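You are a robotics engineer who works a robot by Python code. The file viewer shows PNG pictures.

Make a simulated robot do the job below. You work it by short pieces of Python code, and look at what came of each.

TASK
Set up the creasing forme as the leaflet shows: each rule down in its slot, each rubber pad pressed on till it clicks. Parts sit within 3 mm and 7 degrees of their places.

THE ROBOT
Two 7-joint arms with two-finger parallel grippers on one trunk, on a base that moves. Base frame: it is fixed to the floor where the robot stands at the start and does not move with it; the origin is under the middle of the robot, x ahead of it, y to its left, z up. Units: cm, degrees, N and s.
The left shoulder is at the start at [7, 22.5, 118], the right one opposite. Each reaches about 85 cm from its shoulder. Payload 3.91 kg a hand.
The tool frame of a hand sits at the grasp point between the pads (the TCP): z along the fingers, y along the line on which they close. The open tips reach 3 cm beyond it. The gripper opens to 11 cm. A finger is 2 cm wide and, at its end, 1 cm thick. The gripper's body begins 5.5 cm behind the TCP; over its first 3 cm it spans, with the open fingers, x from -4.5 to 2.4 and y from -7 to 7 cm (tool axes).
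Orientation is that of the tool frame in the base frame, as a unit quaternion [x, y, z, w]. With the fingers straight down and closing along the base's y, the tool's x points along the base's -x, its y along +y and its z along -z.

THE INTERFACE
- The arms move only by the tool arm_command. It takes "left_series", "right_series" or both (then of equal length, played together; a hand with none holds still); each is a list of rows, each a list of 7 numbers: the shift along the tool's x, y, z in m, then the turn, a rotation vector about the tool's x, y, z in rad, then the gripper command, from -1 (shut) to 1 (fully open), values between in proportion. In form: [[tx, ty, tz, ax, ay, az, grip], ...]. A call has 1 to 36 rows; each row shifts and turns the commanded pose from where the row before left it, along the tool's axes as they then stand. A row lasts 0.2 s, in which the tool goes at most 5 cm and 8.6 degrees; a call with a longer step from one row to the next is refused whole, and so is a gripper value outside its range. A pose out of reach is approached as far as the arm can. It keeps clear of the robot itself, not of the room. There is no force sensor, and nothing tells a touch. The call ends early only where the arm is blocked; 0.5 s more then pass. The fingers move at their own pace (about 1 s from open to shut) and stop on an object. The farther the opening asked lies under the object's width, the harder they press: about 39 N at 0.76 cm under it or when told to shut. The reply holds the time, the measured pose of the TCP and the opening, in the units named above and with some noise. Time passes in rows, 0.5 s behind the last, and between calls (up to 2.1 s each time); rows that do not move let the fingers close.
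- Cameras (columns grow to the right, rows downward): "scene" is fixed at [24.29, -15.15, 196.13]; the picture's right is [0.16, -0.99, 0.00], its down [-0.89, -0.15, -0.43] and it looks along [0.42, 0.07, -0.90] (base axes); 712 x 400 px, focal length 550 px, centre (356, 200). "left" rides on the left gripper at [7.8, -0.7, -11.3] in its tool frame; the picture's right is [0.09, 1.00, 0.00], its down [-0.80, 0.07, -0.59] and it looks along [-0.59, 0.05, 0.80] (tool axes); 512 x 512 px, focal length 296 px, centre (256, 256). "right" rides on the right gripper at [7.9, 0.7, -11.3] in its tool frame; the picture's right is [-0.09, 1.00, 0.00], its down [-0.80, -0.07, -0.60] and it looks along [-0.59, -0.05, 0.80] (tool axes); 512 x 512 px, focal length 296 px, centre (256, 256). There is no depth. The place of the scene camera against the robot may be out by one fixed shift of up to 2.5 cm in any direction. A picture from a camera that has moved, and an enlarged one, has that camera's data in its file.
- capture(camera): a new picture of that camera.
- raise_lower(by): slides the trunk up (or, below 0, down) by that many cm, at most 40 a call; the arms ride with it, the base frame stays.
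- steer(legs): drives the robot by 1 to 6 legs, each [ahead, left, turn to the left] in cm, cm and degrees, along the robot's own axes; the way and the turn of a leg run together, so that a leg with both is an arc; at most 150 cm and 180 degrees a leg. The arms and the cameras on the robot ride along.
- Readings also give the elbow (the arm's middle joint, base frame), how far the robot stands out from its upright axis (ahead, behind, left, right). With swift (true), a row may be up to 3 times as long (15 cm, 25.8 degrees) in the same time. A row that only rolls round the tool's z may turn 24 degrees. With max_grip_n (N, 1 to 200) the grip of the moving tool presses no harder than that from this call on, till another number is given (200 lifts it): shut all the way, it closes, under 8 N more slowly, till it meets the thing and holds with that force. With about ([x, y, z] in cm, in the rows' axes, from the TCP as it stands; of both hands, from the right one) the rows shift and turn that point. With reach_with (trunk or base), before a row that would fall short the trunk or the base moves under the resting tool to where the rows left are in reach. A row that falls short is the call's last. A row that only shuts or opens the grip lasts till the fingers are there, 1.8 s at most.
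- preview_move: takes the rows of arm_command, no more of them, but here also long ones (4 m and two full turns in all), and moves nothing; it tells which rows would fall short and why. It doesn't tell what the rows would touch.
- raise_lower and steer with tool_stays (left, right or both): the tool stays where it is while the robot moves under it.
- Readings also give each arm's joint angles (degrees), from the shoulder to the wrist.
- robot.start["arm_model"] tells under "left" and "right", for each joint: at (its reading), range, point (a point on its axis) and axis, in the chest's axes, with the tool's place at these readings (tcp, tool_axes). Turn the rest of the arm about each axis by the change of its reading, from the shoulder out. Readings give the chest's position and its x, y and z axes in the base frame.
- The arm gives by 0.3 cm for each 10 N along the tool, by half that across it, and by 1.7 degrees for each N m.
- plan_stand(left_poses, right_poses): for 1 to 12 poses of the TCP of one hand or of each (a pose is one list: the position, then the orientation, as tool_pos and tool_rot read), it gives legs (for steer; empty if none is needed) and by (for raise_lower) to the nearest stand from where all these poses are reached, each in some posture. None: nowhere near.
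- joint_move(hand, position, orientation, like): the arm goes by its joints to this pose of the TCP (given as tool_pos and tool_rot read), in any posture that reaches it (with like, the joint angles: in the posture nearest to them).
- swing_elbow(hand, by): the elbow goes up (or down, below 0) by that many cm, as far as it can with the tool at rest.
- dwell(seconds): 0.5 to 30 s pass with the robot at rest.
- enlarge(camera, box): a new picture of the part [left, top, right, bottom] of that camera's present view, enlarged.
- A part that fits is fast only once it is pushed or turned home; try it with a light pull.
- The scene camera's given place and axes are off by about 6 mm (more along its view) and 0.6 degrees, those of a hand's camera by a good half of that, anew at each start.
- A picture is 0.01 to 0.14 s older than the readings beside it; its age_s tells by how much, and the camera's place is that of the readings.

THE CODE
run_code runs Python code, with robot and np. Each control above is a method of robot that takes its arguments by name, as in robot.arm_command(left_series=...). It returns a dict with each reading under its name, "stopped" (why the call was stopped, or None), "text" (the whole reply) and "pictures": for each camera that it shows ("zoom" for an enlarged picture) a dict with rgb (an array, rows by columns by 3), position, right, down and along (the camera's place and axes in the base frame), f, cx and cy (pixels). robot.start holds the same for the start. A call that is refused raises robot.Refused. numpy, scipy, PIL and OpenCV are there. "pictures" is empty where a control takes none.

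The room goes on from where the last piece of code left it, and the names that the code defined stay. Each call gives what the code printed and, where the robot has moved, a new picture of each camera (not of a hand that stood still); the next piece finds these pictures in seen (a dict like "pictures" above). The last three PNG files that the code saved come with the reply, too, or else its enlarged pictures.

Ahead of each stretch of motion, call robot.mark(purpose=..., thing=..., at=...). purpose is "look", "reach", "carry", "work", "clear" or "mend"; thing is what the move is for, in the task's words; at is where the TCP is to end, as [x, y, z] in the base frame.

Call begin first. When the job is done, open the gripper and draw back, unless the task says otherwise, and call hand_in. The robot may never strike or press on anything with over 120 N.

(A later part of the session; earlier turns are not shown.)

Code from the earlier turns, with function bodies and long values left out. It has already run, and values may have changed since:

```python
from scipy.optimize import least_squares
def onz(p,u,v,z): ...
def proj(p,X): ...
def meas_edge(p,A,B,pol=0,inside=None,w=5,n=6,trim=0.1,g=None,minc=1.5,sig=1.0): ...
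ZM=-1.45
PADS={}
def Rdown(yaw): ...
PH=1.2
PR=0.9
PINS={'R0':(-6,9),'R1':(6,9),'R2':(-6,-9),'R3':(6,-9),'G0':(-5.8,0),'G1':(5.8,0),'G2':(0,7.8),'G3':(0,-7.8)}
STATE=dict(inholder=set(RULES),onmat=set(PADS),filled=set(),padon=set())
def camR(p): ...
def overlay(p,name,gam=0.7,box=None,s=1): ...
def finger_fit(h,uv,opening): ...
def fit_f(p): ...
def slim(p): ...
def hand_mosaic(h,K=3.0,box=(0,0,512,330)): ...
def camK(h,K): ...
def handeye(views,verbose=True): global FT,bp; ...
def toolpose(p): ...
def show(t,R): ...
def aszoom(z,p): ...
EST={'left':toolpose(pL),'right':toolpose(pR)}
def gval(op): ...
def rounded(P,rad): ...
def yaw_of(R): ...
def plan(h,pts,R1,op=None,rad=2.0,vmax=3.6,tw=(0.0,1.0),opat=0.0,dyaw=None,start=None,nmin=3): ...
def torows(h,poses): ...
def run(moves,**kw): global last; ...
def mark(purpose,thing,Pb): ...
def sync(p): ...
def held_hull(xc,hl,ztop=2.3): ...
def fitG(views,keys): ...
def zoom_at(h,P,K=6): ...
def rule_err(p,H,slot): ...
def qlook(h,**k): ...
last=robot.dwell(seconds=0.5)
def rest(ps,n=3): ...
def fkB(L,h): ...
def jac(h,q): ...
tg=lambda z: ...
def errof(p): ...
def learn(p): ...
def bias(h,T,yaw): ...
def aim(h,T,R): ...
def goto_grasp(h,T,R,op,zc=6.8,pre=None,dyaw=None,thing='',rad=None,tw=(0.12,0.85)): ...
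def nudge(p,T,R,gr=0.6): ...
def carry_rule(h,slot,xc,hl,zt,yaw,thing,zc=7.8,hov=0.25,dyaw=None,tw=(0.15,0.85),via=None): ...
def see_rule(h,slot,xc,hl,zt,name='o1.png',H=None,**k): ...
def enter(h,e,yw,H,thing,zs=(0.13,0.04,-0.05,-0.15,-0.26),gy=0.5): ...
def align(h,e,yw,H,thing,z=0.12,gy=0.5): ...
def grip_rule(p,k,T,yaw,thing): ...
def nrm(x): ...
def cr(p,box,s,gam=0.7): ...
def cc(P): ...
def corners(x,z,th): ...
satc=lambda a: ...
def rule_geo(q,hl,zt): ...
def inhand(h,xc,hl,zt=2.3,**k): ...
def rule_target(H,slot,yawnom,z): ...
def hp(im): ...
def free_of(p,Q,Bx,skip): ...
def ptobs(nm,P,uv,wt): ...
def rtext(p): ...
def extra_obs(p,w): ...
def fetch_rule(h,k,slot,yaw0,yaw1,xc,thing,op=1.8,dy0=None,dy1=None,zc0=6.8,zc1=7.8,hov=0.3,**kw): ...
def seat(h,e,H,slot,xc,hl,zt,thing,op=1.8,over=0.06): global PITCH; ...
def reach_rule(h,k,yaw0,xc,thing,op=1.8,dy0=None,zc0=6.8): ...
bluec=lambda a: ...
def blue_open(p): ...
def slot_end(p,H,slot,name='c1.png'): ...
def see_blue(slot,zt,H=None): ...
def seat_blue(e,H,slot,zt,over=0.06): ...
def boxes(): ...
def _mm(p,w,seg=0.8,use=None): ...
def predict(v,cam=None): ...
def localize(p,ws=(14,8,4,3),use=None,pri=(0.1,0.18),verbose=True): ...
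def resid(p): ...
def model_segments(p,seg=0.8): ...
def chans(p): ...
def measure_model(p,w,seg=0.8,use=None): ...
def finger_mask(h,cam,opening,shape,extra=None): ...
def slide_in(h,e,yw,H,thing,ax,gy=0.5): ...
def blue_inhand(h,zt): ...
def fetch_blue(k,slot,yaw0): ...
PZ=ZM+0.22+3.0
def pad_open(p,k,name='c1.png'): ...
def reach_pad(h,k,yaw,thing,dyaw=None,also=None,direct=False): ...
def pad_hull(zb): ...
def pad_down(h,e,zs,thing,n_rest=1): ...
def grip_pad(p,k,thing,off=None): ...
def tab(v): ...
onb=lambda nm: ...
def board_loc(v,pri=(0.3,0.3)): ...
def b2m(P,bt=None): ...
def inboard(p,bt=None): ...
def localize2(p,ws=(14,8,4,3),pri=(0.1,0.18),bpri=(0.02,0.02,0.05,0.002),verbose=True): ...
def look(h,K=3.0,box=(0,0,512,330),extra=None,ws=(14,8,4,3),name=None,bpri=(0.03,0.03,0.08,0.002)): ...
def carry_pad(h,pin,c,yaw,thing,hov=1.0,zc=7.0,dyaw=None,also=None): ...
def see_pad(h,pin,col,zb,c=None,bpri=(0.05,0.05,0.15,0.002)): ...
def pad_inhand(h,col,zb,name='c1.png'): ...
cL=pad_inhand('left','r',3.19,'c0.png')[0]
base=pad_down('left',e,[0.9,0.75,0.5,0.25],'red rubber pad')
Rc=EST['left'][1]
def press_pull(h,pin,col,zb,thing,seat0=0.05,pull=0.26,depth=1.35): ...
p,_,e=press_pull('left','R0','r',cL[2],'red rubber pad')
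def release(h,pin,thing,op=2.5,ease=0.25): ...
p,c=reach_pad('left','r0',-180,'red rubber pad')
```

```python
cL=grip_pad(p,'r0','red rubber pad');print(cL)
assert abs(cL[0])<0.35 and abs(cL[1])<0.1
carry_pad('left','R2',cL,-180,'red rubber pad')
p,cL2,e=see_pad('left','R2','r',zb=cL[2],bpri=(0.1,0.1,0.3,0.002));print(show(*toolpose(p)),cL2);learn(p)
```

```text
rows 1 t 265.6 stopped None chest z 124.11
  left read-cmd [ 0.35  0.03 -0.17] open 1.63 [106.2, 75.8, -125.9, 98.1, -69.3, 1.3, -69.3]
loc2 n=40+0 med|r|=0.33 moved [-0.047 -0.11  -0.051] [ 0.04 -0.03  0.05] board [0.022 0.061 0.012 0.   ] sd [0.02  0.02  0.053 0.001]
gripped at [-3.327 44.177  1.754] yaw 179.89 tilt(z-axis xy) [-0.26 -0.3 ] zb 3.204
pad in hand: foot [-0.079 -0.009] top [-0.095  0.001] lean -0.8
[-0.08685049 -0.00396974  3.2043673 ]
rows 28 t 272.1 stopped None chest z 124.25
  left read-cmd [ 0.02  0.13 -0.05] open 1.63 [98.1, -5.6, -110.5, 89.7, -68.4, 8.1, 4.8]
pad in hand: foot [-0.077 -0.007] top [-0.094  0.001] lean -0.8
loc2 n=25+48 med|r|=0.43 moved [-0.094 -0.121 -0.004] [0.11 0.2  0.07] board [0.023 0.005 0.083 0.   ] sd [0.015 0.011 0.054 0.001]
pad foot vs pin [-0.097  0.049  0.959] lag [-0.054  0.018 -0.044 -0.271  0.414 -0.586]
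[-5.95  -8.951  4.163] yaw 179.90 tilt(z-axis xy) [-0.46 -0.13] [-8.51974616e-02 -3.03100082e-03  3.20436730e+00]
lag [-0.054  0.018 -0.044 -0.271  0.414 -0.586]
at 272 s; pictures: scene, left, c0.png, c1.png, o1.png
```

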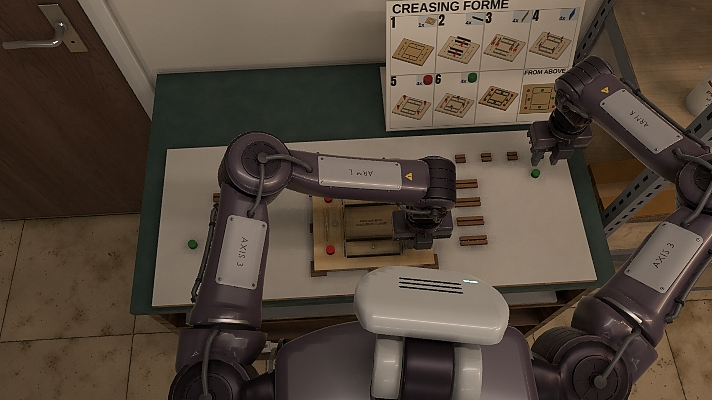

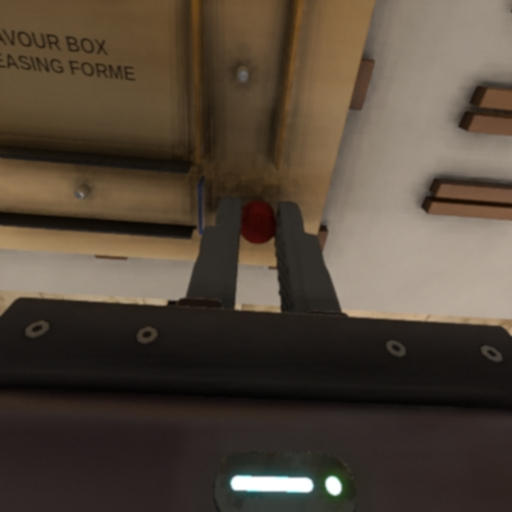

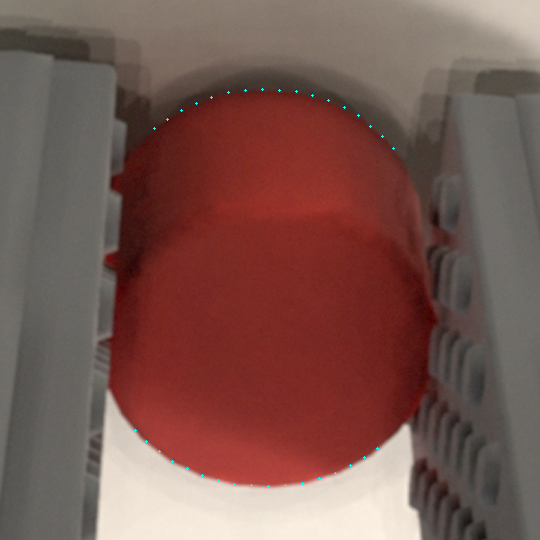

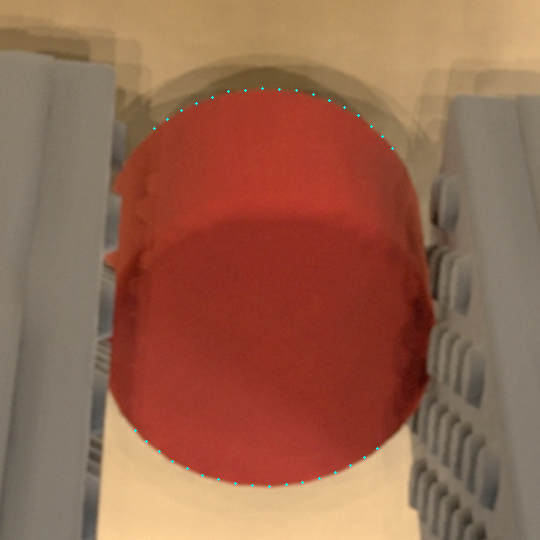

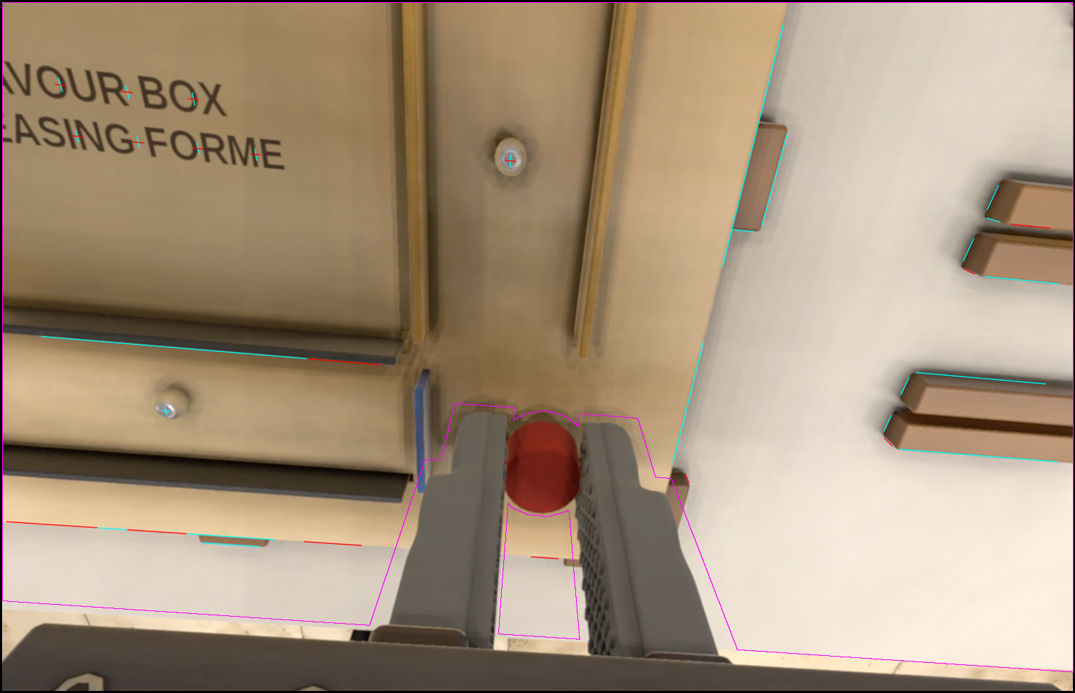

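```python
BT=np.r_[p['bt'][:3],0]
base=pad_down('left',e,[0.9,0.75,0.5,0.25],'red rubber pad');Rc=EST['left'][1]
p,_,e=see_pad('left','R2','r',zb=cL[2])
if abs(e[2]-0.25)<0.12 and np.hypot(*e[:2])<0.12:
    p,_,e=press_pull('left','R2','r',cL[2],'red rubber pad',seat0=0.0)
```

```text
rows 5 t 273.1 stopped None chest z 124.25
  left read-cmd [-0.02 -0.01 -0.03] open 1.63 [97.4, -5.9, -111.2, 89.0, -67.9, 7.6, 4.5]
pad in hand: foot [-0.077 -0.009] top [-0.095  0.001] lean -0.9
loc2 n=23+46 med|r|=0.45 moved [-0.063 -0.003 -0.023] [0.17 0.15 0.09] board [ 0.017 -0.001  0.074  0.   ] sd [0.015 0.01  0.049 0.001]
pad foot vs pin [-0.004  0.021  0.256] lag [-0.067  0.033 -0.037 -0.239  0.374 -0.558]
rows 4 t 274.0 stopped None chest z 124.37
  left read-cmd [-0.06 -0.05  1.27] open 1.63 [96.8, -6.8, -111.6, 87.5, -67.9, 7.6, 3.9]
pad in hand: foot [-0.086 -0.002] top [-0.102  0.002] lean -0.8
loc2 n=21+47 med|r|=0.49 moved [-0.011  0.028 -0.024] [0.19 0.17 0.07] board [ 0.01  -0.005  0.079  0.   ] sd [0.015 0.01  0.048 0.001]
pad foot vs pin [-0.009 -0.007 -0.016] lag [-0.085 -0.013  1.291  0.064  0.12  -0.516]
rows 4 t 274.9 stopped None chest z 124.25
  left read-cmd [-0.06 -0.04 -0.31] open 1.65 [97.1, -6.2, -111.2, 88.8, -68.2, 7.3, 4.5]
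pad in hand: foot [-0.089  0.001] top [-0.108  0.004] lean -0.9
loc2 n=21+46 med|r|=0.39 moved [-0.015  0.039 -0.052] [0.13 0.13 0.05] board [0.004 0.007 0.037 0.03 ] sd [0.017 0.012 0.051 0.022]
pad foot vs pin [-0.015 -0.008 -0.029] lag [-0.094  0.002 -0.288  0.113  0.206 -0.598]
foot rose over board by -0.014, board rose 0.030, lag -0.288
at 275 s; pictures: scene, left, c1.png, o1.png
```

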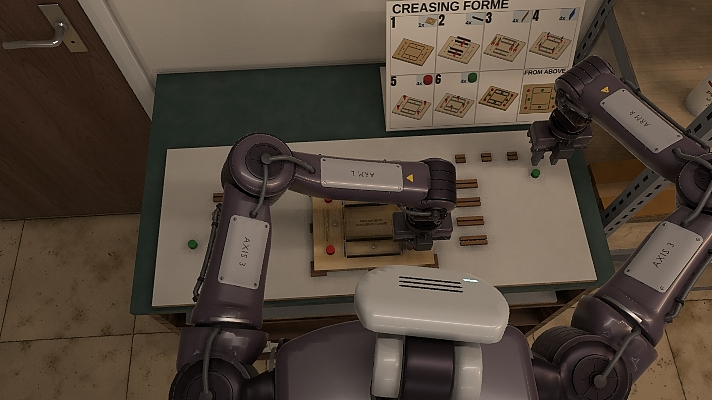

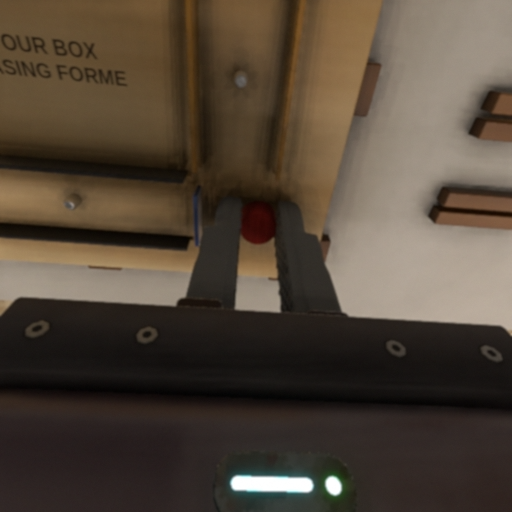

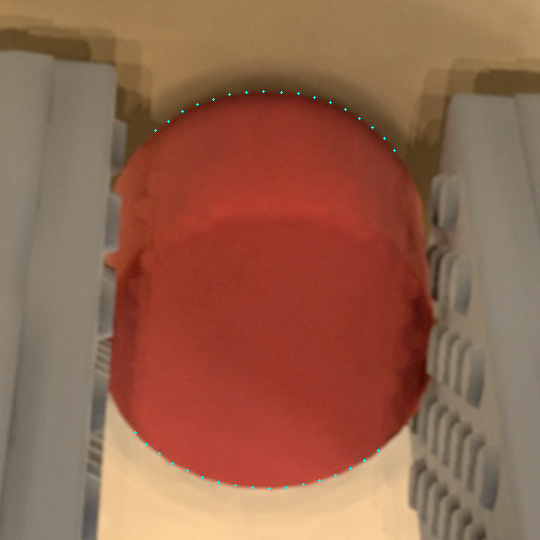

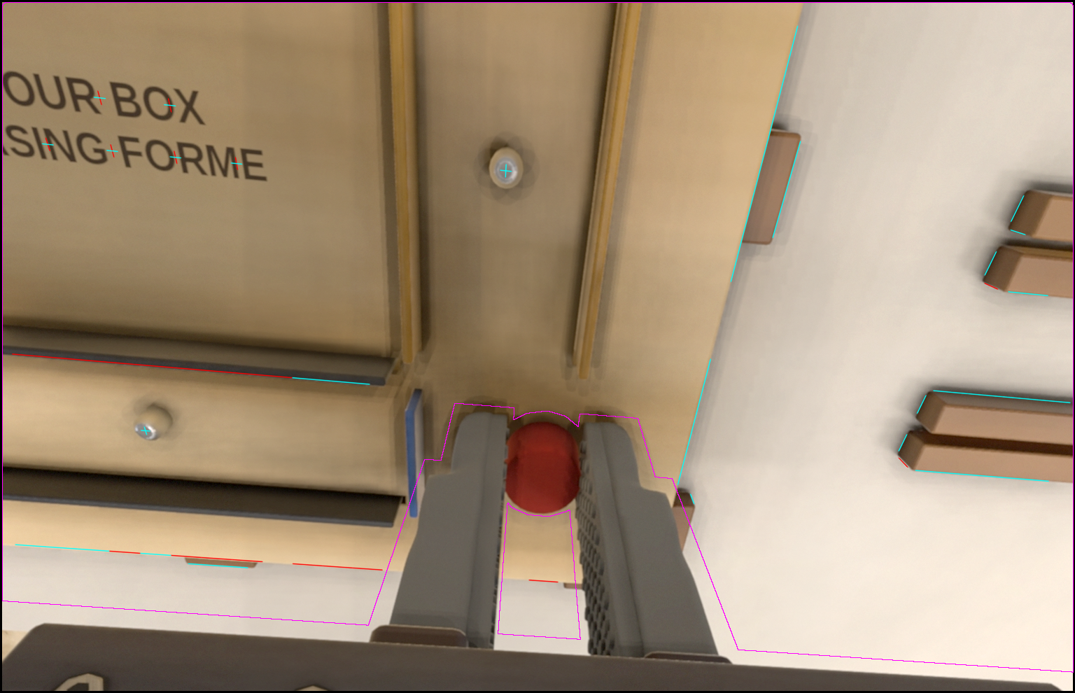

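```python
BT=np.r_[p['bt'][:3],0]
release('left','R2','red rubber pad')
T=np.r_[PADS['g3'],PZ];Ta,Ra=aim('right',T,Rdown(180))
psr=plan('right',[Ta],Ra,op=3.0,nmin=10)
psr=[EST['right']+(3.0,)]*10+psr
pL,_=reach_pad('left','g0',-180,'green rubber pad',also={'right':psr})
pR=look('right',name='o2.png');print(show(*toolpose(pR)),'want',T);learn(pR);pad_open(pR,'g3')
```

```text
rows 2 t 275.8 stopped None chest z 124.21
  left read-cmd [-0.06  0.12  0.04] open 2.45 [97.0, -6.3, -111.2, 88.5, -68.2, 7.5, 4.3]
rows 25 t 281.6 stopped None chest z 124.06
  left read-cmd [ 0.47  0.05 -0.28] open 2.95 [106.5, 68.9, -127.4, 103.1, -67.2, 0.8, -58.1]
  right read-cmd [-0.01 -0.04 -0.25] open 2.98 [98.6, 48.7, -123.2, 72.8, -65.6, 12.8, -64.4]
loc2 n=91+0 med|r|=0.73 moved [-0.098  0.008  0.125] [ 0.07 -0.05  0.08] board [0.004 0.007 0.037 0.   ] sd [0.02  0.02  0.053 0.001]
[-2.288 38.387  1.786] yaw 179.93 tilt(z-axis xy) [-0.1   0.07] want [-2.33914274 38.31262515  1.77      ]
lag [ 0.325  0.07  -0.072 -0.058  0.156 -0.568]
pad g0 at [-2.314 38.303] r 0.894 model [-2.339 38.313] n 40 med 0.25 tool frame [-0.021  0.088  3.236]
loc2 n=44+0 med|r|=0.42 moved [ 0.051  0.033 -0.015] [ 0.03  0.04 -0.02] board [0.004 0.007 0.037 0.   ] sd [0.02  0.02  0.053 0.001]
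[ 10.104 -37.841   1.766] yaw -179.82 tilt(z-axis xy) [ 0.03 -0.11] want [ 10.0854658  -37.86718672   1.77      ]
lag [ 0.024 -0.018 -0.15  -0.235  0.15   0.346]
pad g3 at [ 10.086 -37.868] r 0.894 model [ 10.085 -37.867] n 39 med 0.28 tool frame [-0.019  0.02   3.216]
at 282 s; pictures: scene, right, left, o1.png, o2.png, c1.png
```

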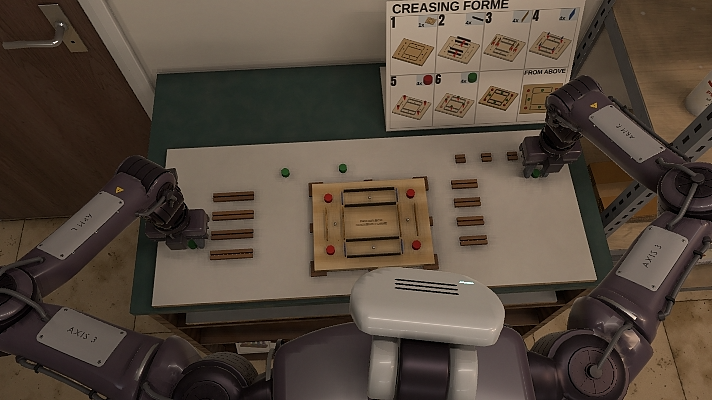

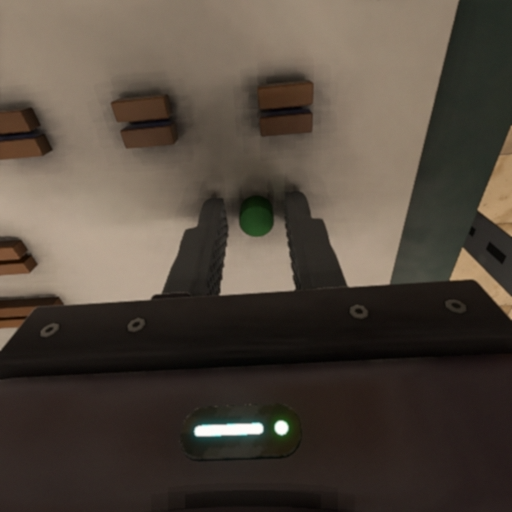

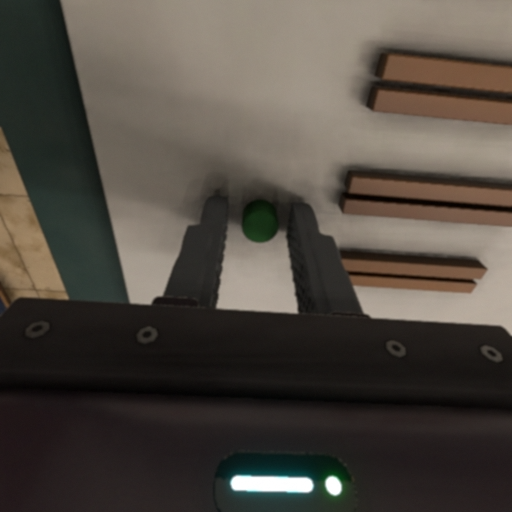

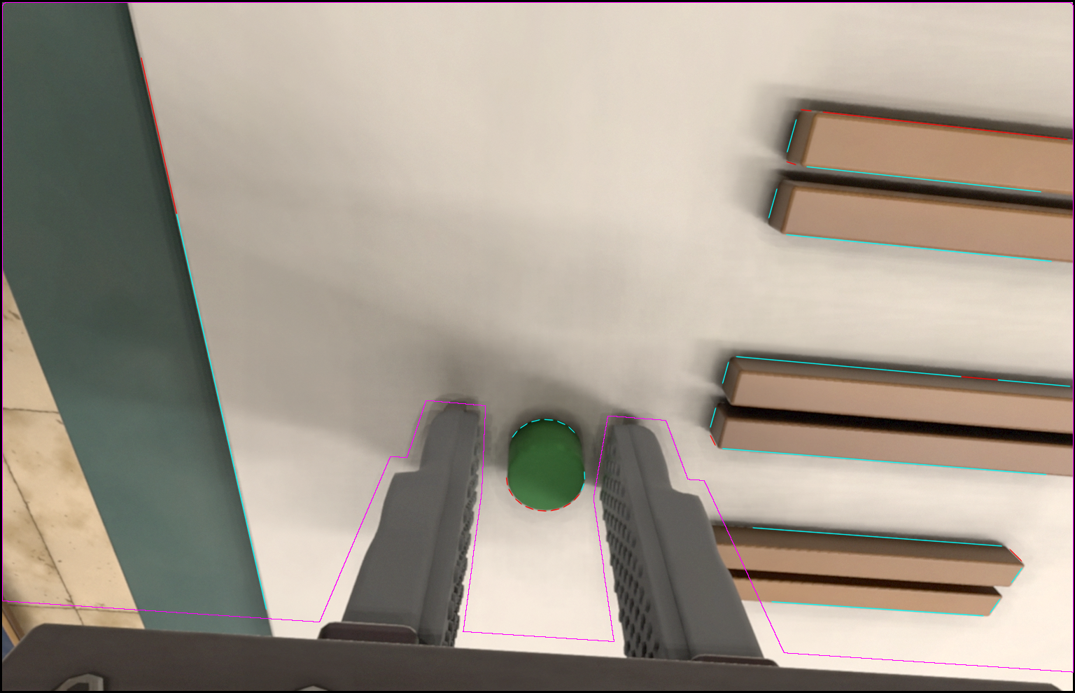

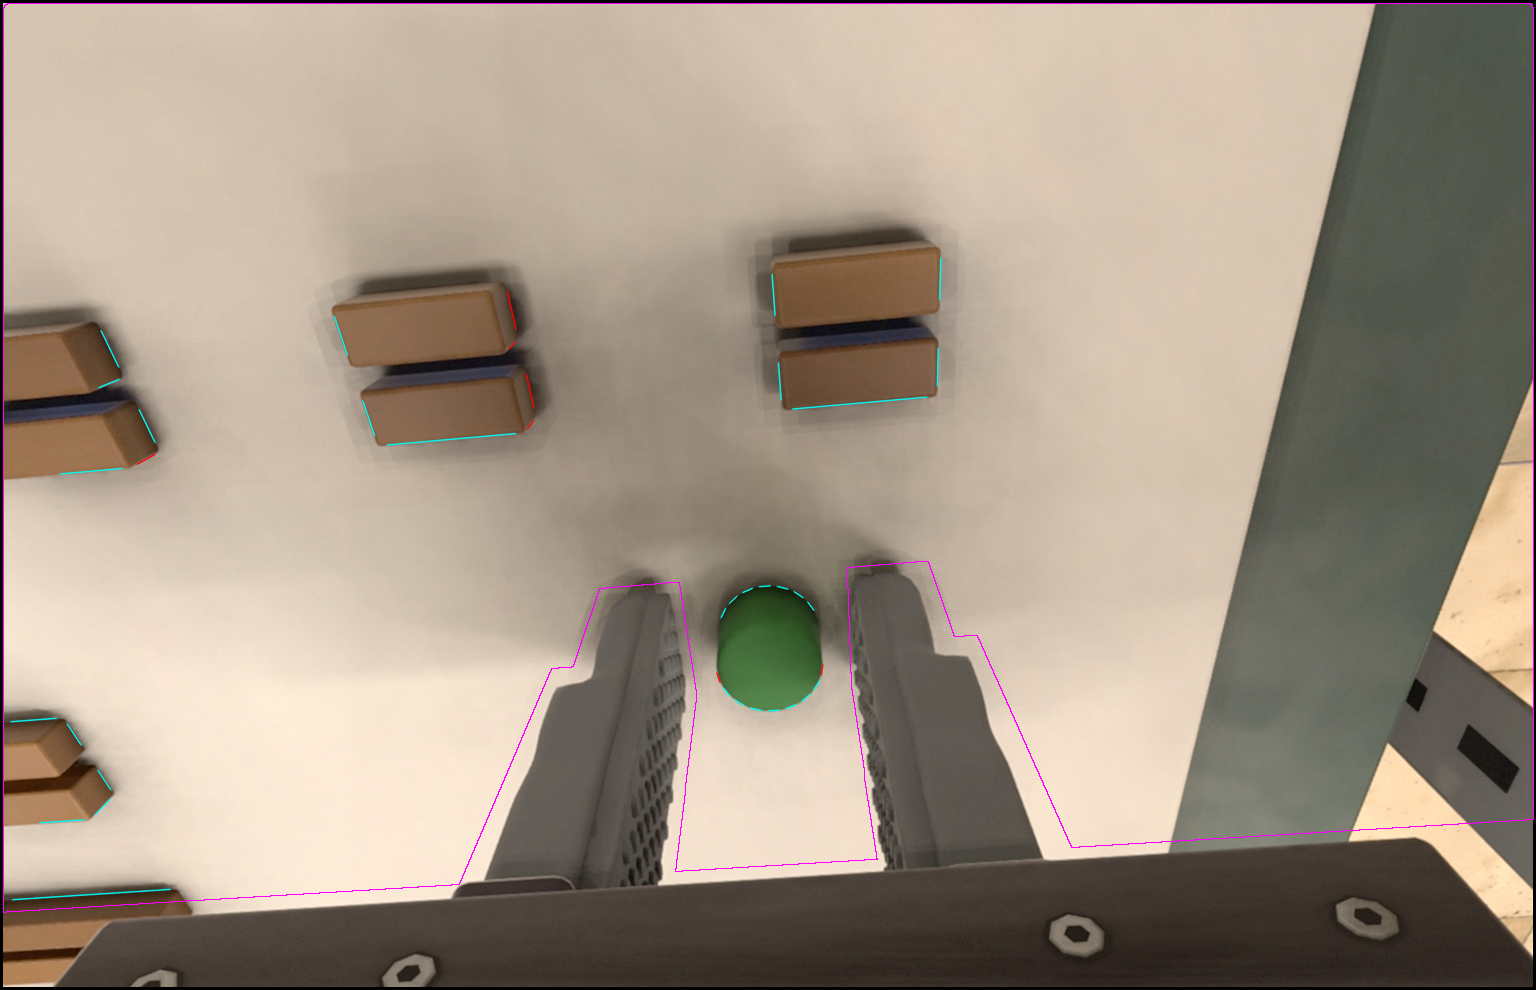

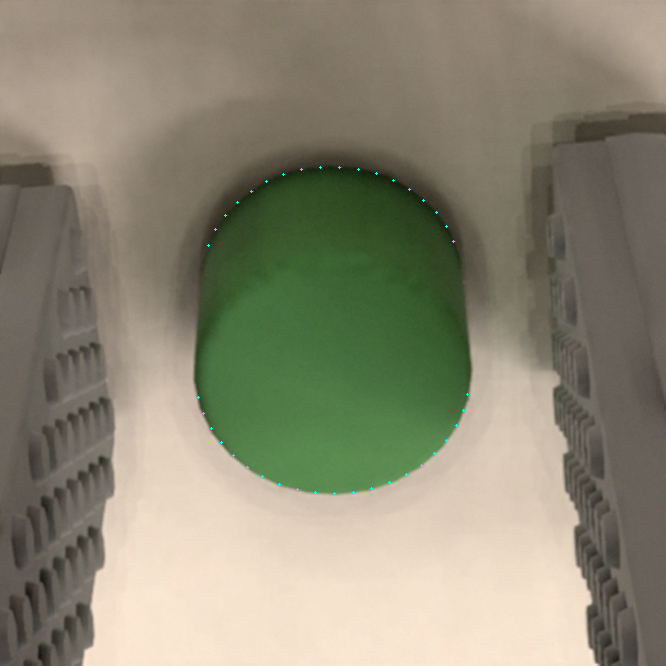

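```python
mark('reach','green rubber pad',toolpose(pR)[0])
run({'left':[EST['left']+(0.0,)],'right':[EST['right']+(0.0,)]})
CC={}
for h,k in(('left','g0'),('right','g3')):
    assert 1.4<last[h+'_opening']<1.9
    STATE['onmat'].discard(k);q=look(h,extra=pad_hull(3.2));t,R=toolpose(q);zb=t[2]-ZM;print('gripped at',show(t,R),'zb',round(zb,3))
    CC[h]=pad_inhand(h,'g',zb,'c0.png')[0];print(CC[h])
cR=CC['right'];cL=CC['left']
assert abs(cR[0])<0.25 and abs(cR[1])<0.1
carry_pad('right','G3',cR,90,'green rubber pad',dyaw=-90,hov=1.35)
p,cR2,e=see_pad('right','G3','g',zb=cR[2],bpri=(0.1,0.1,0.3,0.002));print(show(*toolpose(p)),cR2);learn(p)
```

```text
rows 1 t 282.4 stopped None chest z 124.06
  left read-cmd [ 0.24 -0.02 -0.19] open 1.67 [106.5, 69.3, -127.4, 103.4, -66.9, 0.4, -58.2]
  right read-cmd [ 0.03 -0.02 -0.24] open 1.68 [98.6, 48.6, -123.2, 72.7, -65.7, 12.9, -64.4]
loc2 n=77+0 med|r|=0.37 moved [0.046 0.029 0.019] [-0.04 -0.08 -0.09] board [0.004 0.007 0.037 0.   ] sd [0.02  0.02  0.053 0.001]
gripped at [-2.295 38.398  1.703] yaw 179.84 tilt(z-axis xy) [ 0.35 -0.01] zb 3.153
pad in hand: foot [-0.04   0.001] top [-0.057  0.005] lean -0.8
[-4.88507800e-02  2.55528441e-03  3.15321201e+00]
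loc2 n=28+0 med|r|=0.51 moved [ 0.046  0.03  -0.022] [ 0.08  0.03 -0.01] board [0.004 0.007 0.037 0.   ] sd [0.02  0.02  0.053 0.001]
gripped at [ 10.13  -37.836   1.768] yaw -179.81 tilt(z-axis xy) [ 0.   -0.06] zb 3.218
pad in hand: foot [-0.059 -0.024] top [-0.076 -0.029] lean -0.8
[-0.06744546 -0.02651868  3.21762829]
rows 29 t 289.0 stopped None chest z 124.19
  right read-cmd [-0.14 -0.09 -0.34] open 1.68 [98.9, 25.5, -112.9, 102.2, -69.9, 3.6, 75.8]
pad in hand: foot [-0.06  -0.022] top [-0.084 -0.03 ] lean -1.1
loc2 n=12+27 med|r|=0.31 moved [0.016 0.044 0.121] [ 0.11  0.13 -0.03] board [ 0.028  0.04   0.062 -0.   ] sd [0.019 0.038 0.108 0.001]
pad foot vs pin [-0.107 -0.089  1.275] lag [-0.079 -0.023 -0.181 -0.149  0.01   0.546]
[-0.091 -7.911  4.492] yaw 90.60 tilt(z-axis xy) [-0.08 -0.18] [-0.07208407 -0.02599233  3.21762829]
lag [-0.079 -0.023 -0.181 -0.149  0.01   0.546]
at 289 s; pictures: scene, right, left, c0.png, c1.png, o1.png
```

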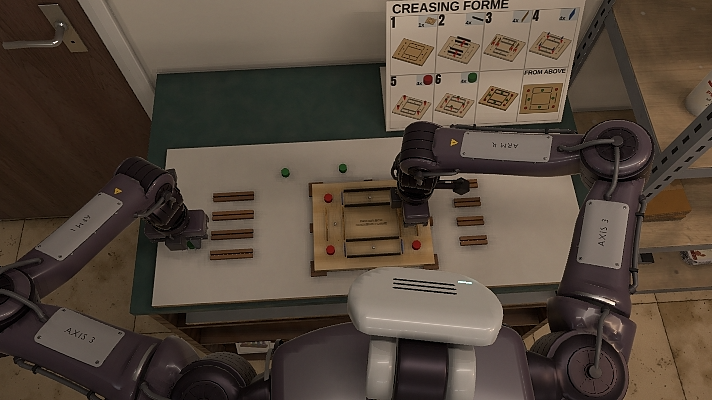

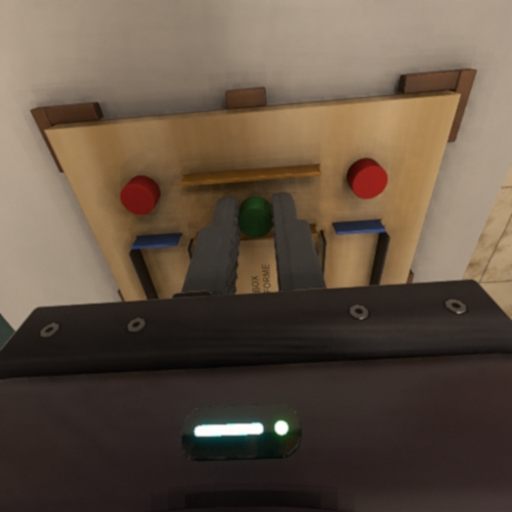

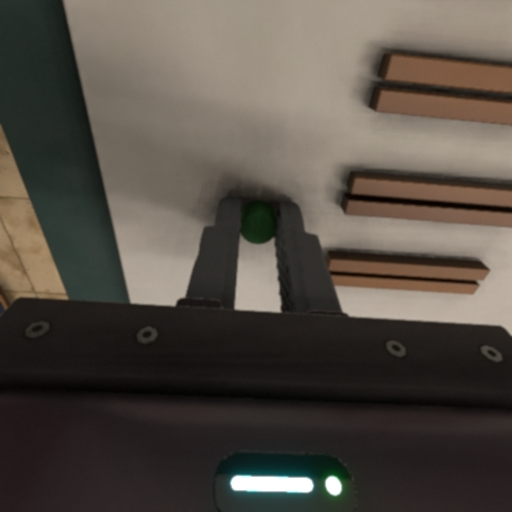

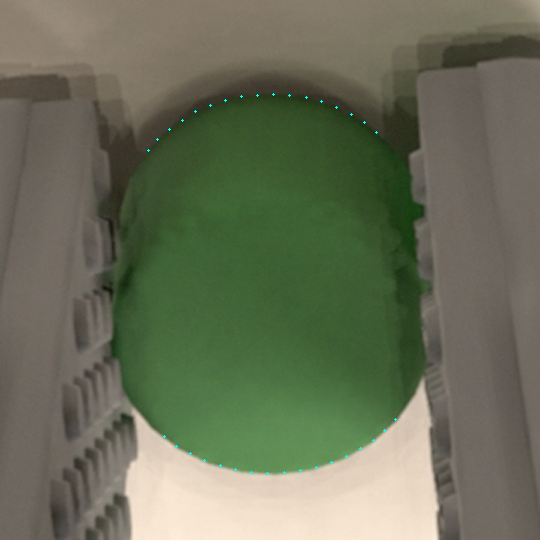

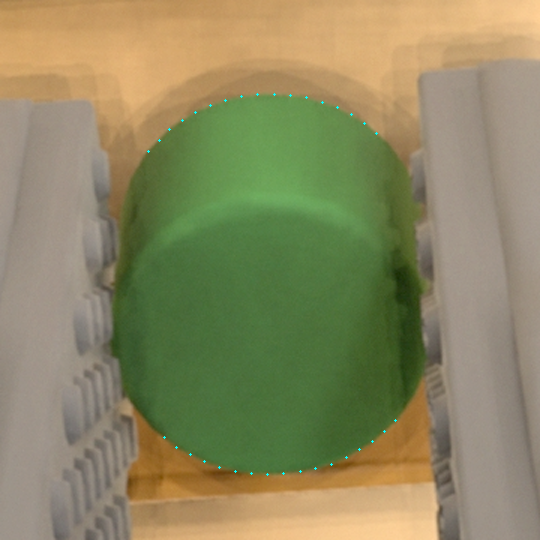

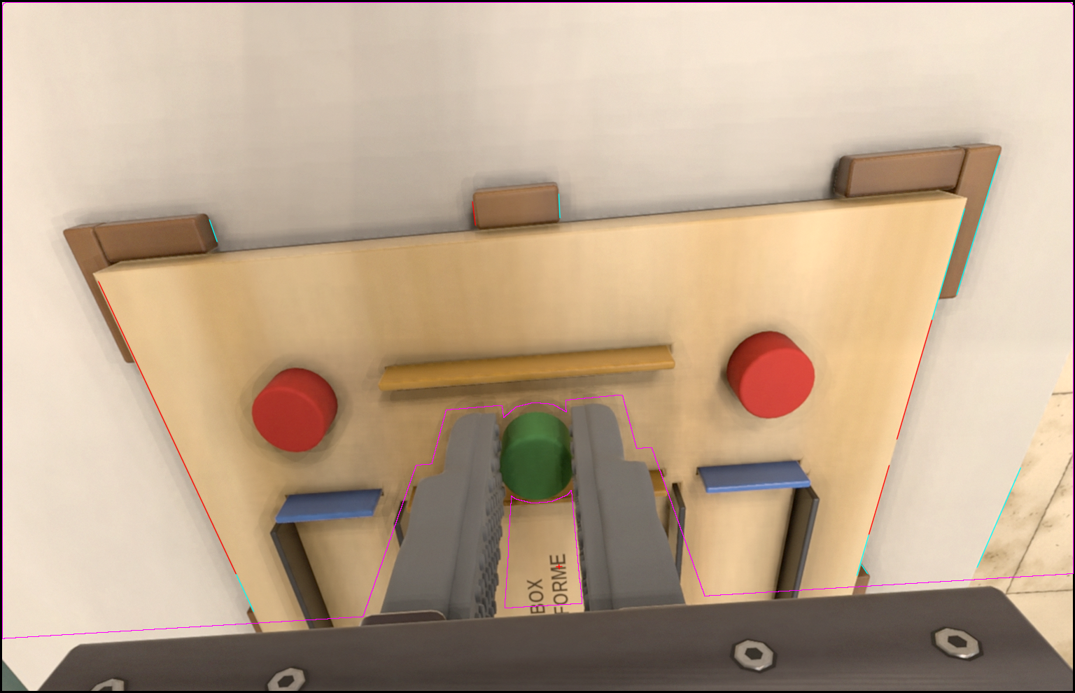

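```python
def pad_meas(q,P,col,z0=0.0,ws=(12,5)):
    a=q['rgb'].astype(np.float32);g=150*(a[...,1]+2)/(a[...,0]+4) if col=='r' else 150*(a[...,0]+2)/(a[...,1]+4)
    c=np.array(P,float);d=q['position'][:2]-c;a0=np.arctan2(d[1],d[0])
    for w in ws:
        Q=[]
        for sgn,zz in((0,z0),(np.pi,z0+PH)):
            for an in a0+sgn+np.radians(np.arange(-66,67,8)):
                n=np.array([np.cos(an),np.sin(an),0]);tt=np.array([-n[1],n[0],0]);m=np.r_[c,zz]+n*PR
                uv=proj(q,m+n*0.15).round().astype(int)
                if not(8<uv[0]<a.shape[1]-8 and 8<uv[1]<a.shape[0]-8) or q['mask'][uv[1],uv[0]]: continue
                m_=meas_edge(q,m-tt*.04,m+tt*.04,-1,-n,w=w,n=1,trim=0,g=g,minc=2)
                if m_: Q.append(onz(q,*m_[0][0],zz)[:2])
        if len(Q)<12: return None
        Q=np.array(Q);s=least_squares(lambda x:(np.linalg.norm(Q-x[:2],axis=1)-x[2])*100,np.r_[c,0.895],loss='cauchy',f_scale=1.0);c=s.x[:2]
    return s.x,len(Q),np.median(np.abs(s.fun))/100
def check_pads(p):
    q=inboard(p,p['bt']);out=[]
    for k in sorted(STATE['padon']):
        try: m=pad_meas(q,PINS[k],k[0].lower())
        except Exception as ex: m=None
        if m: print(k,'off',(m[0][:2]-PINS[k]).round(3),'r %.3f n %d res %.3f'%(m[0][2],m[1],m[2]));out.append(m[0][:2]-PINS[k])
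    return out
check_pads(p);print(sorted(set(o[0] for o in p['ob'])))
```

```text
R2 off [-0.018 -0.008] r 0.894 n 34 res 0.001
R3 off [ 0.025 -0.012] r 0.896 n 34 res 0.003
['B.0', 'B.1', 'hC', 'mat0', 'text']
at 289 s; pictures: none, as the robot has not moved
```

```python
BT=np.r_[p['bt'][:3],0]
base=pad_down('right',e,[1.1,0.8,0.5,0.25],'green rubber pad');Rc=EST['right'][1]
p,_,e=see_pad('right','G3','g',zb=cR[2]);check_pads(p)
if abs(e[2]-0.25)<0.14 and np.hypot(*e[:2])<0.12:
    p,_,e=press_pull('right','G3','g',cR[2],'green rubber pad',seat0=0.0);check_pads(p)
```

```text
rows 5 t 290.1 stopped None chest z 124.44
  right read-cmd [0.08 0.06 0.09] open 1.68 [98.3, 24.5, -114.0, 100.8, -68.7, 3.3, 75.9]
pad in hand: foot [-0.062 -0.022] top [-0.084 -0.03 ] lean -1.1
loc2 n=9+24 med|r|=0.17 moved [-0.021 -0.     0.008] [0.1  0.08 0.05] board [ 0.04   0.04   0.084 -0.   ] sd [0.015 0.033 0.08  0.001]
pad foot vs pin [0.065 0.078 0.52 ] lag [-0.002  0.062  0.09  -0.279 -0.022  0.033]
R2 off [-0.037  0.048] r 0.896 n 34 res 0.001
R3 off [0.017 0.039] r 0.899 n 34 res 0.003
at 290 s; pictures: scene, right, c1.png, o1.png
```

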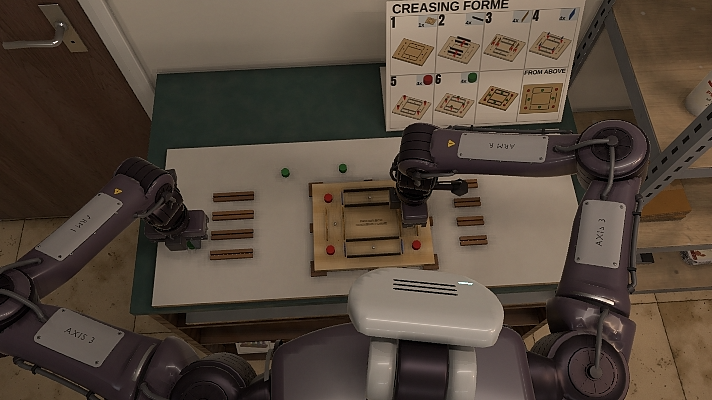

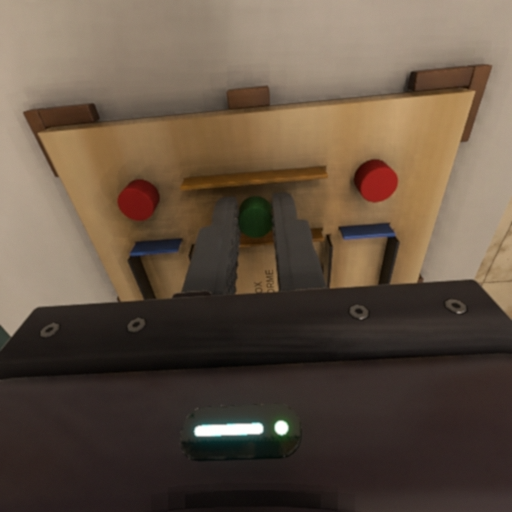

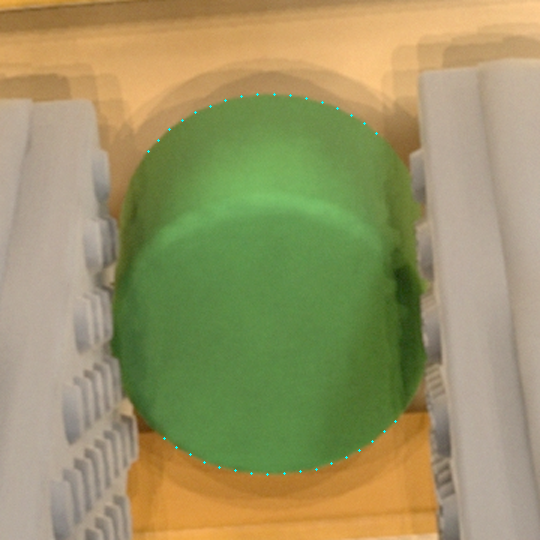

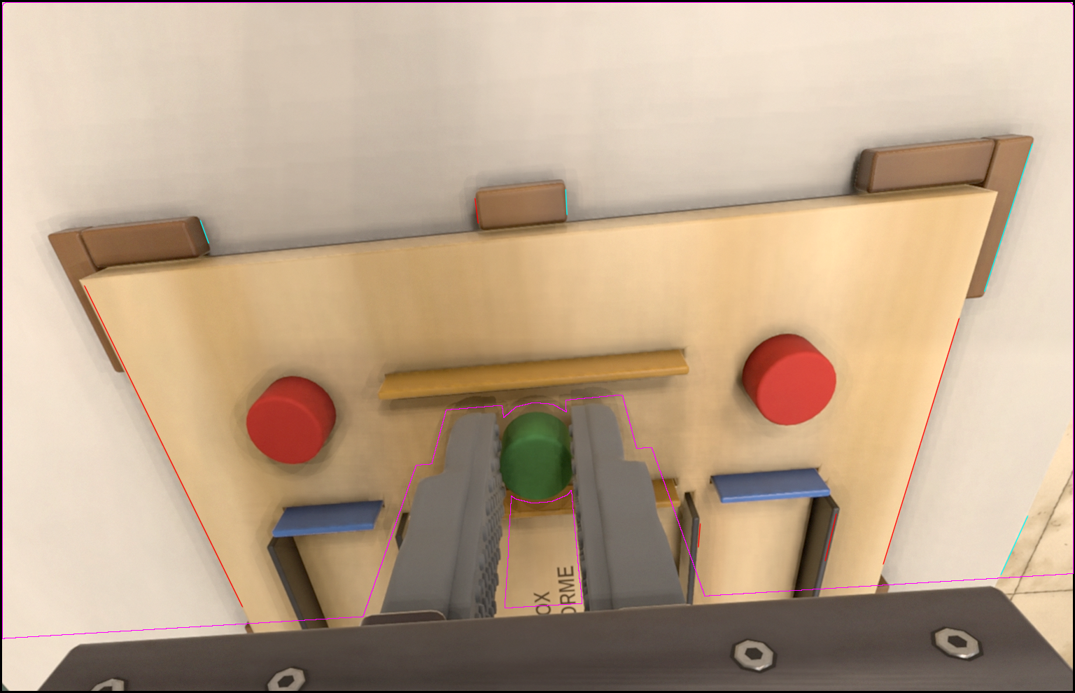

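```python
base=base+np.array([-0.08,-0.035,0])
r=run({'right':rest([(base+[0,0,0.25],Rc,0.),(base+[0,0,0.15],Rc,0.)],1)})
p,_,e=see_pad('right','G3','g',zb=cR[2]);check_pads(p)
```

```text
rows 3 t 291.1 stopped None chest z 124.33
  right read-cmd [-0.04  0.06 -0.34] open 1.68 [97.9, 24.6, -114.2, 101.0, -68.4, 2.9, 76.0]
pad in hand: foot [-0.063 -0.023] top [-0.087 -0.033] lean -1.2
loc2 n=10+25 med|r|=0.16 moved [ 0.03  -0.015  0.088] [0.07 0.12 0.04] board [ 0.035  0.044  0.086 -0.   ] sd [0.015 0.03  0.08  0.001]
pad foot vs pin [-0.02   0.01   0.133] lag [-0.01   0.025 -0.197 -0.185  0.036  0.013]
R2 off [-0.036 -0.01 ] r 0.896 n 34 res 0.002
R3 off [ 0.019 -0.023] r 0.899 n 34 res 0.003
at 291 s; pictures: scene, right, c1.png, o1.png
```

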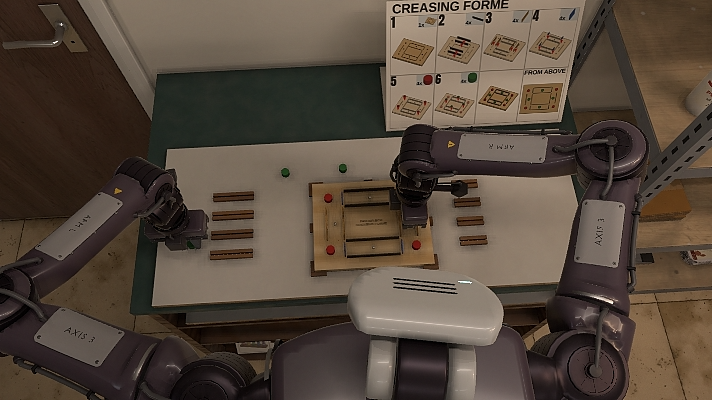

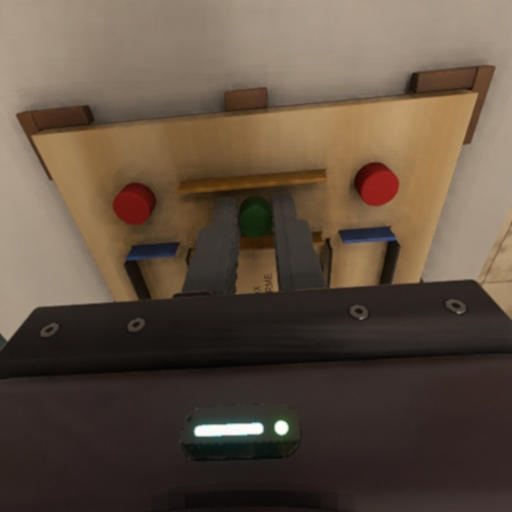

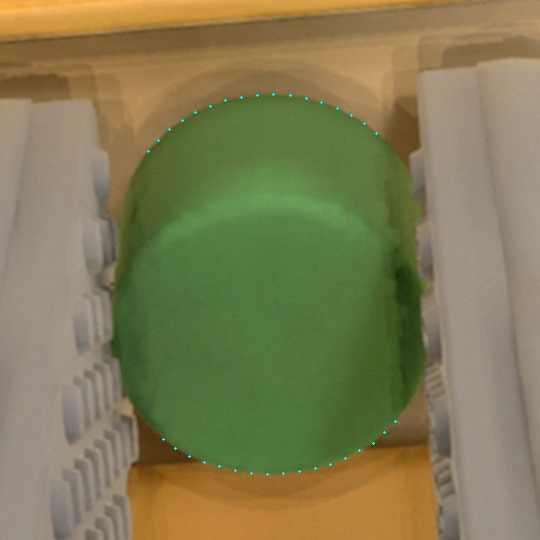

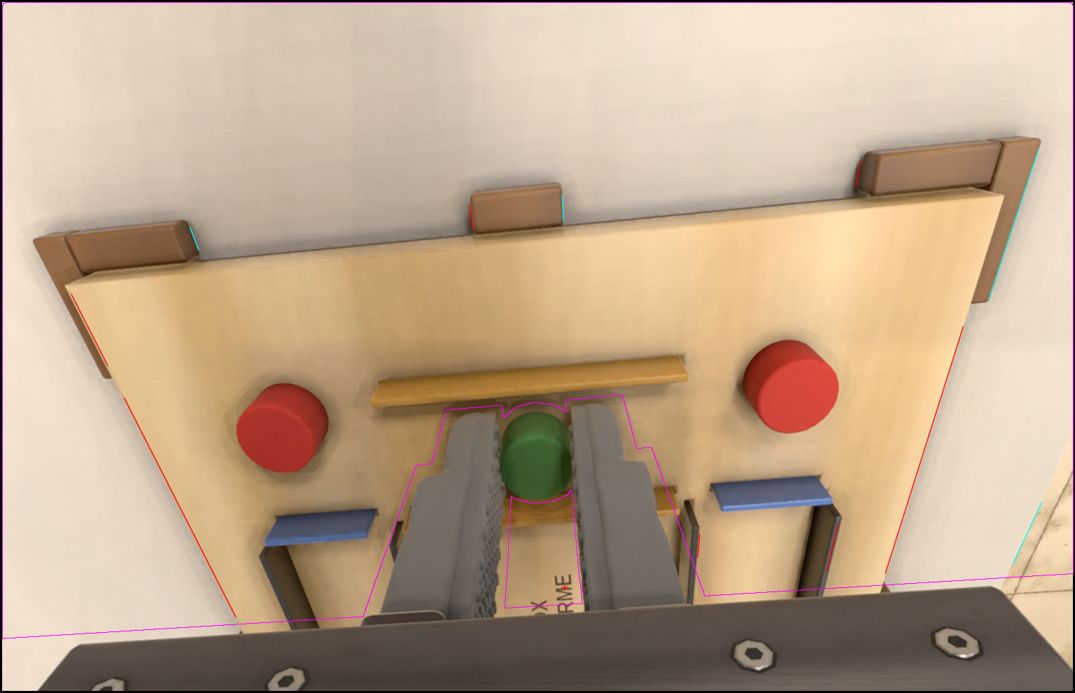

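```python
p,_,e=press_pull('right','G3','g',cR[2],'green rubber pad',seat0=0.0);check_pads(p)
```

```text
rows 4 t 292.0 stopped None chest z 124.48
  right read-cmd [0.08 0.02 1.2 ] open 1.68 [97.4, 24.2, -114.2, 99.9, -68.3, 2.7, 75.3]
pad in hand: foot [-0.066 -0.022] top [-0.09  -0.034] lean -1.1
loc2 n=9+22 med|r|=0.21 moved [-0.028 -0.     0.018] [0.11 0.07 0.07] board [ 0.037  0.04   0.063 -0.   ] sd [0.015 0.033 0.08  0.001]
pad foot vs pin [0.009 0.018 0.004] lag [ 0.005  0.029  1.174 -0.222 -0.185 -0.029]
rows 4 t 292.9 stopped None chest z 124.19
  right read-cmd [ 0.1   0.03 -0.39] open 1.68 [97.6, 24.7, -113.9, 101.0, -68.7, 2.6, 75.8]
pad in hand: foot [-0.067 -0.023] top [-0.091 -0.034] lean -1.1
loc2 n=11+26 med|r|=0.35 moved [-0.028 -0.     0.05 ] [ 0.13 -0.03  0.07] board [0.061 0.04  0.067 0.082] sd [0.015 0.033 0.079 0.013]
pad foot vs pin [-0.01  -0.022  0.001] lag [ 0.01  -0.012 -0.362 -0.216 -0.208  0.151]
foot rose over board by -0.003, board rose 0.082, lag -0.362
R2 off [-0.04  -0.035] r 0.895 n 34 res 0.002
R3 off [ 0.013 -0.014] r 0.901 n 34 res 0.003
at 293 s; pictures: scene, c1.png, o1.png
```

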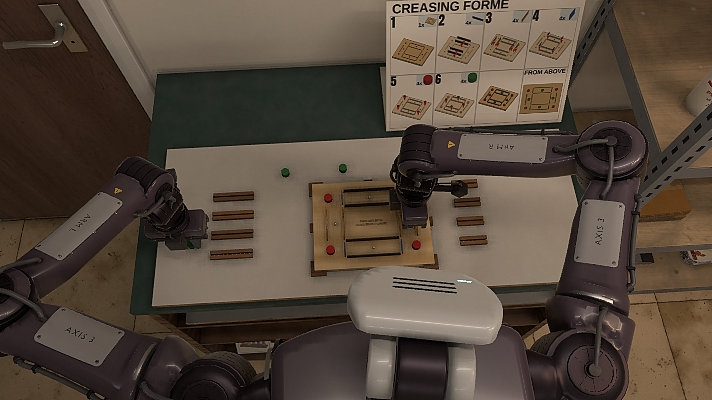

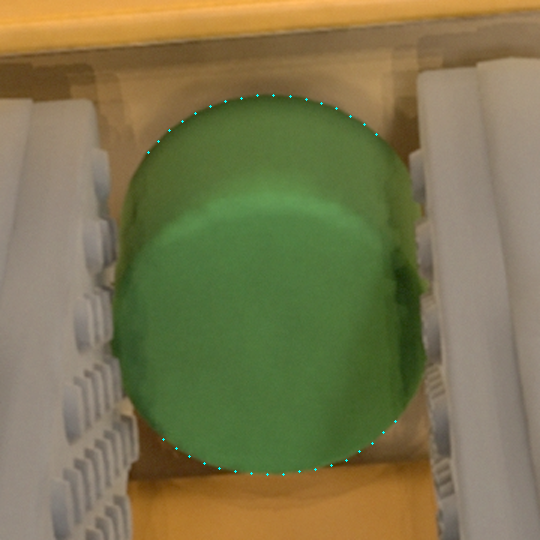

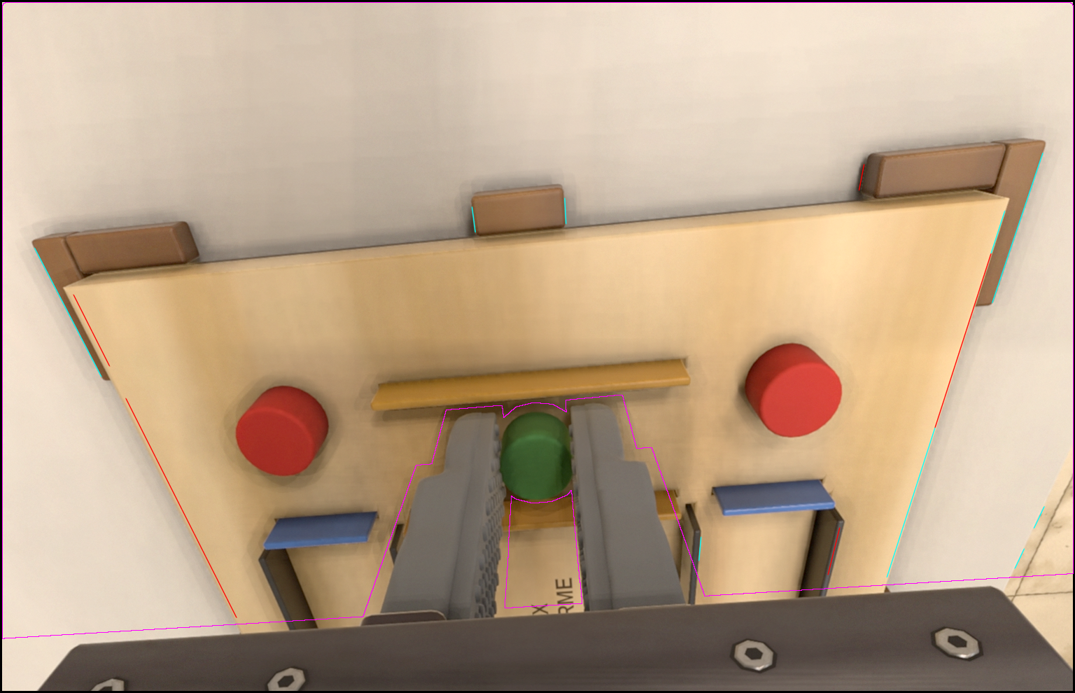

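```python
BT=np.r_[0.05,0.04,0.07,0]
release('right','G3','green rubber pad',op=2.7,ease=0.27)
t0=EST['right'][0]
psr=plan('right',[[t0[0],t0[1],9.0],[2,-28,15]],Rdown(90),op=5.0,rad=[(2.8,5)],opat=0.25)
print(robot.preview_move(right_series=torows('right',psr))['text'][:200],len(psr))
carry_pad('left','G0',cL,-180,'green rubber pad',hov=1.35,also={'right':psr})
p,cL2,e=see_pad('left','G0','g',zb=cL[2],bpri=(0.1,0.1,0.3,0.002));print(show(*toolpose(p)),cL2);learn(p);check_pads(p)
```

```text
rows 2 t 294.2 stopped None chest z 124.23
  right read-cmd [ 0.09 -0.   -0.18] open 2.69 [97.4, 24.7, -113.9, 100.8, -68.6, 2.4, 75.7]
every row is in reach 12
rows 22 t 299.4 stopped None chest z 123.78
  left read-cmd [ 0.03  0.21 -0.14] open 1.67 [99.9, 11.0, -111.6, 104.6, -68.6, 4.1, 2.0]
  right read-cmd [-0.16  0.12 -0.29] open 4.97 [122.0, 54.4, -123.0, 107.0, -78.8, 15.0, 49.2]
pad in hand: foot [-0.039  0.   ] top [-0.079  0.003] lean -1.9
loc2 n=11+70 med|r|=0.23 moved [-0.088 -0.022  0.039] [-0.1  -0.06  0.03] board [-0.029  0.096  0.031  0.   ] sd [0.011 0.016 0.055 0.001]
pad foot vs pin [0.053 0.136 1.313] lag [-0.058  0.234 -0.062 -0.117 -0.186 -0.689]
[-5.734  0.229  4.466] yaw 179.88 tilt(z-axis xy) [0.31 0.04] [-5.90186037e-02  1.56501845e-03  3.15321201e+00]
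lag [-0.058  0.234 -0.062 -0.117 -0.186 -0.689]
G3 off [ 0.    -0.051] r 0.906 n 34 res 0.006
R0 off [-0.007  0.02 ] r 0.894 n 34 res 0.003
R2 off [-0.017 -0.028] r 0.892 n 34 res 0.004
at 299 s; pictures: scene, right, left, c1.png, o1.png
```

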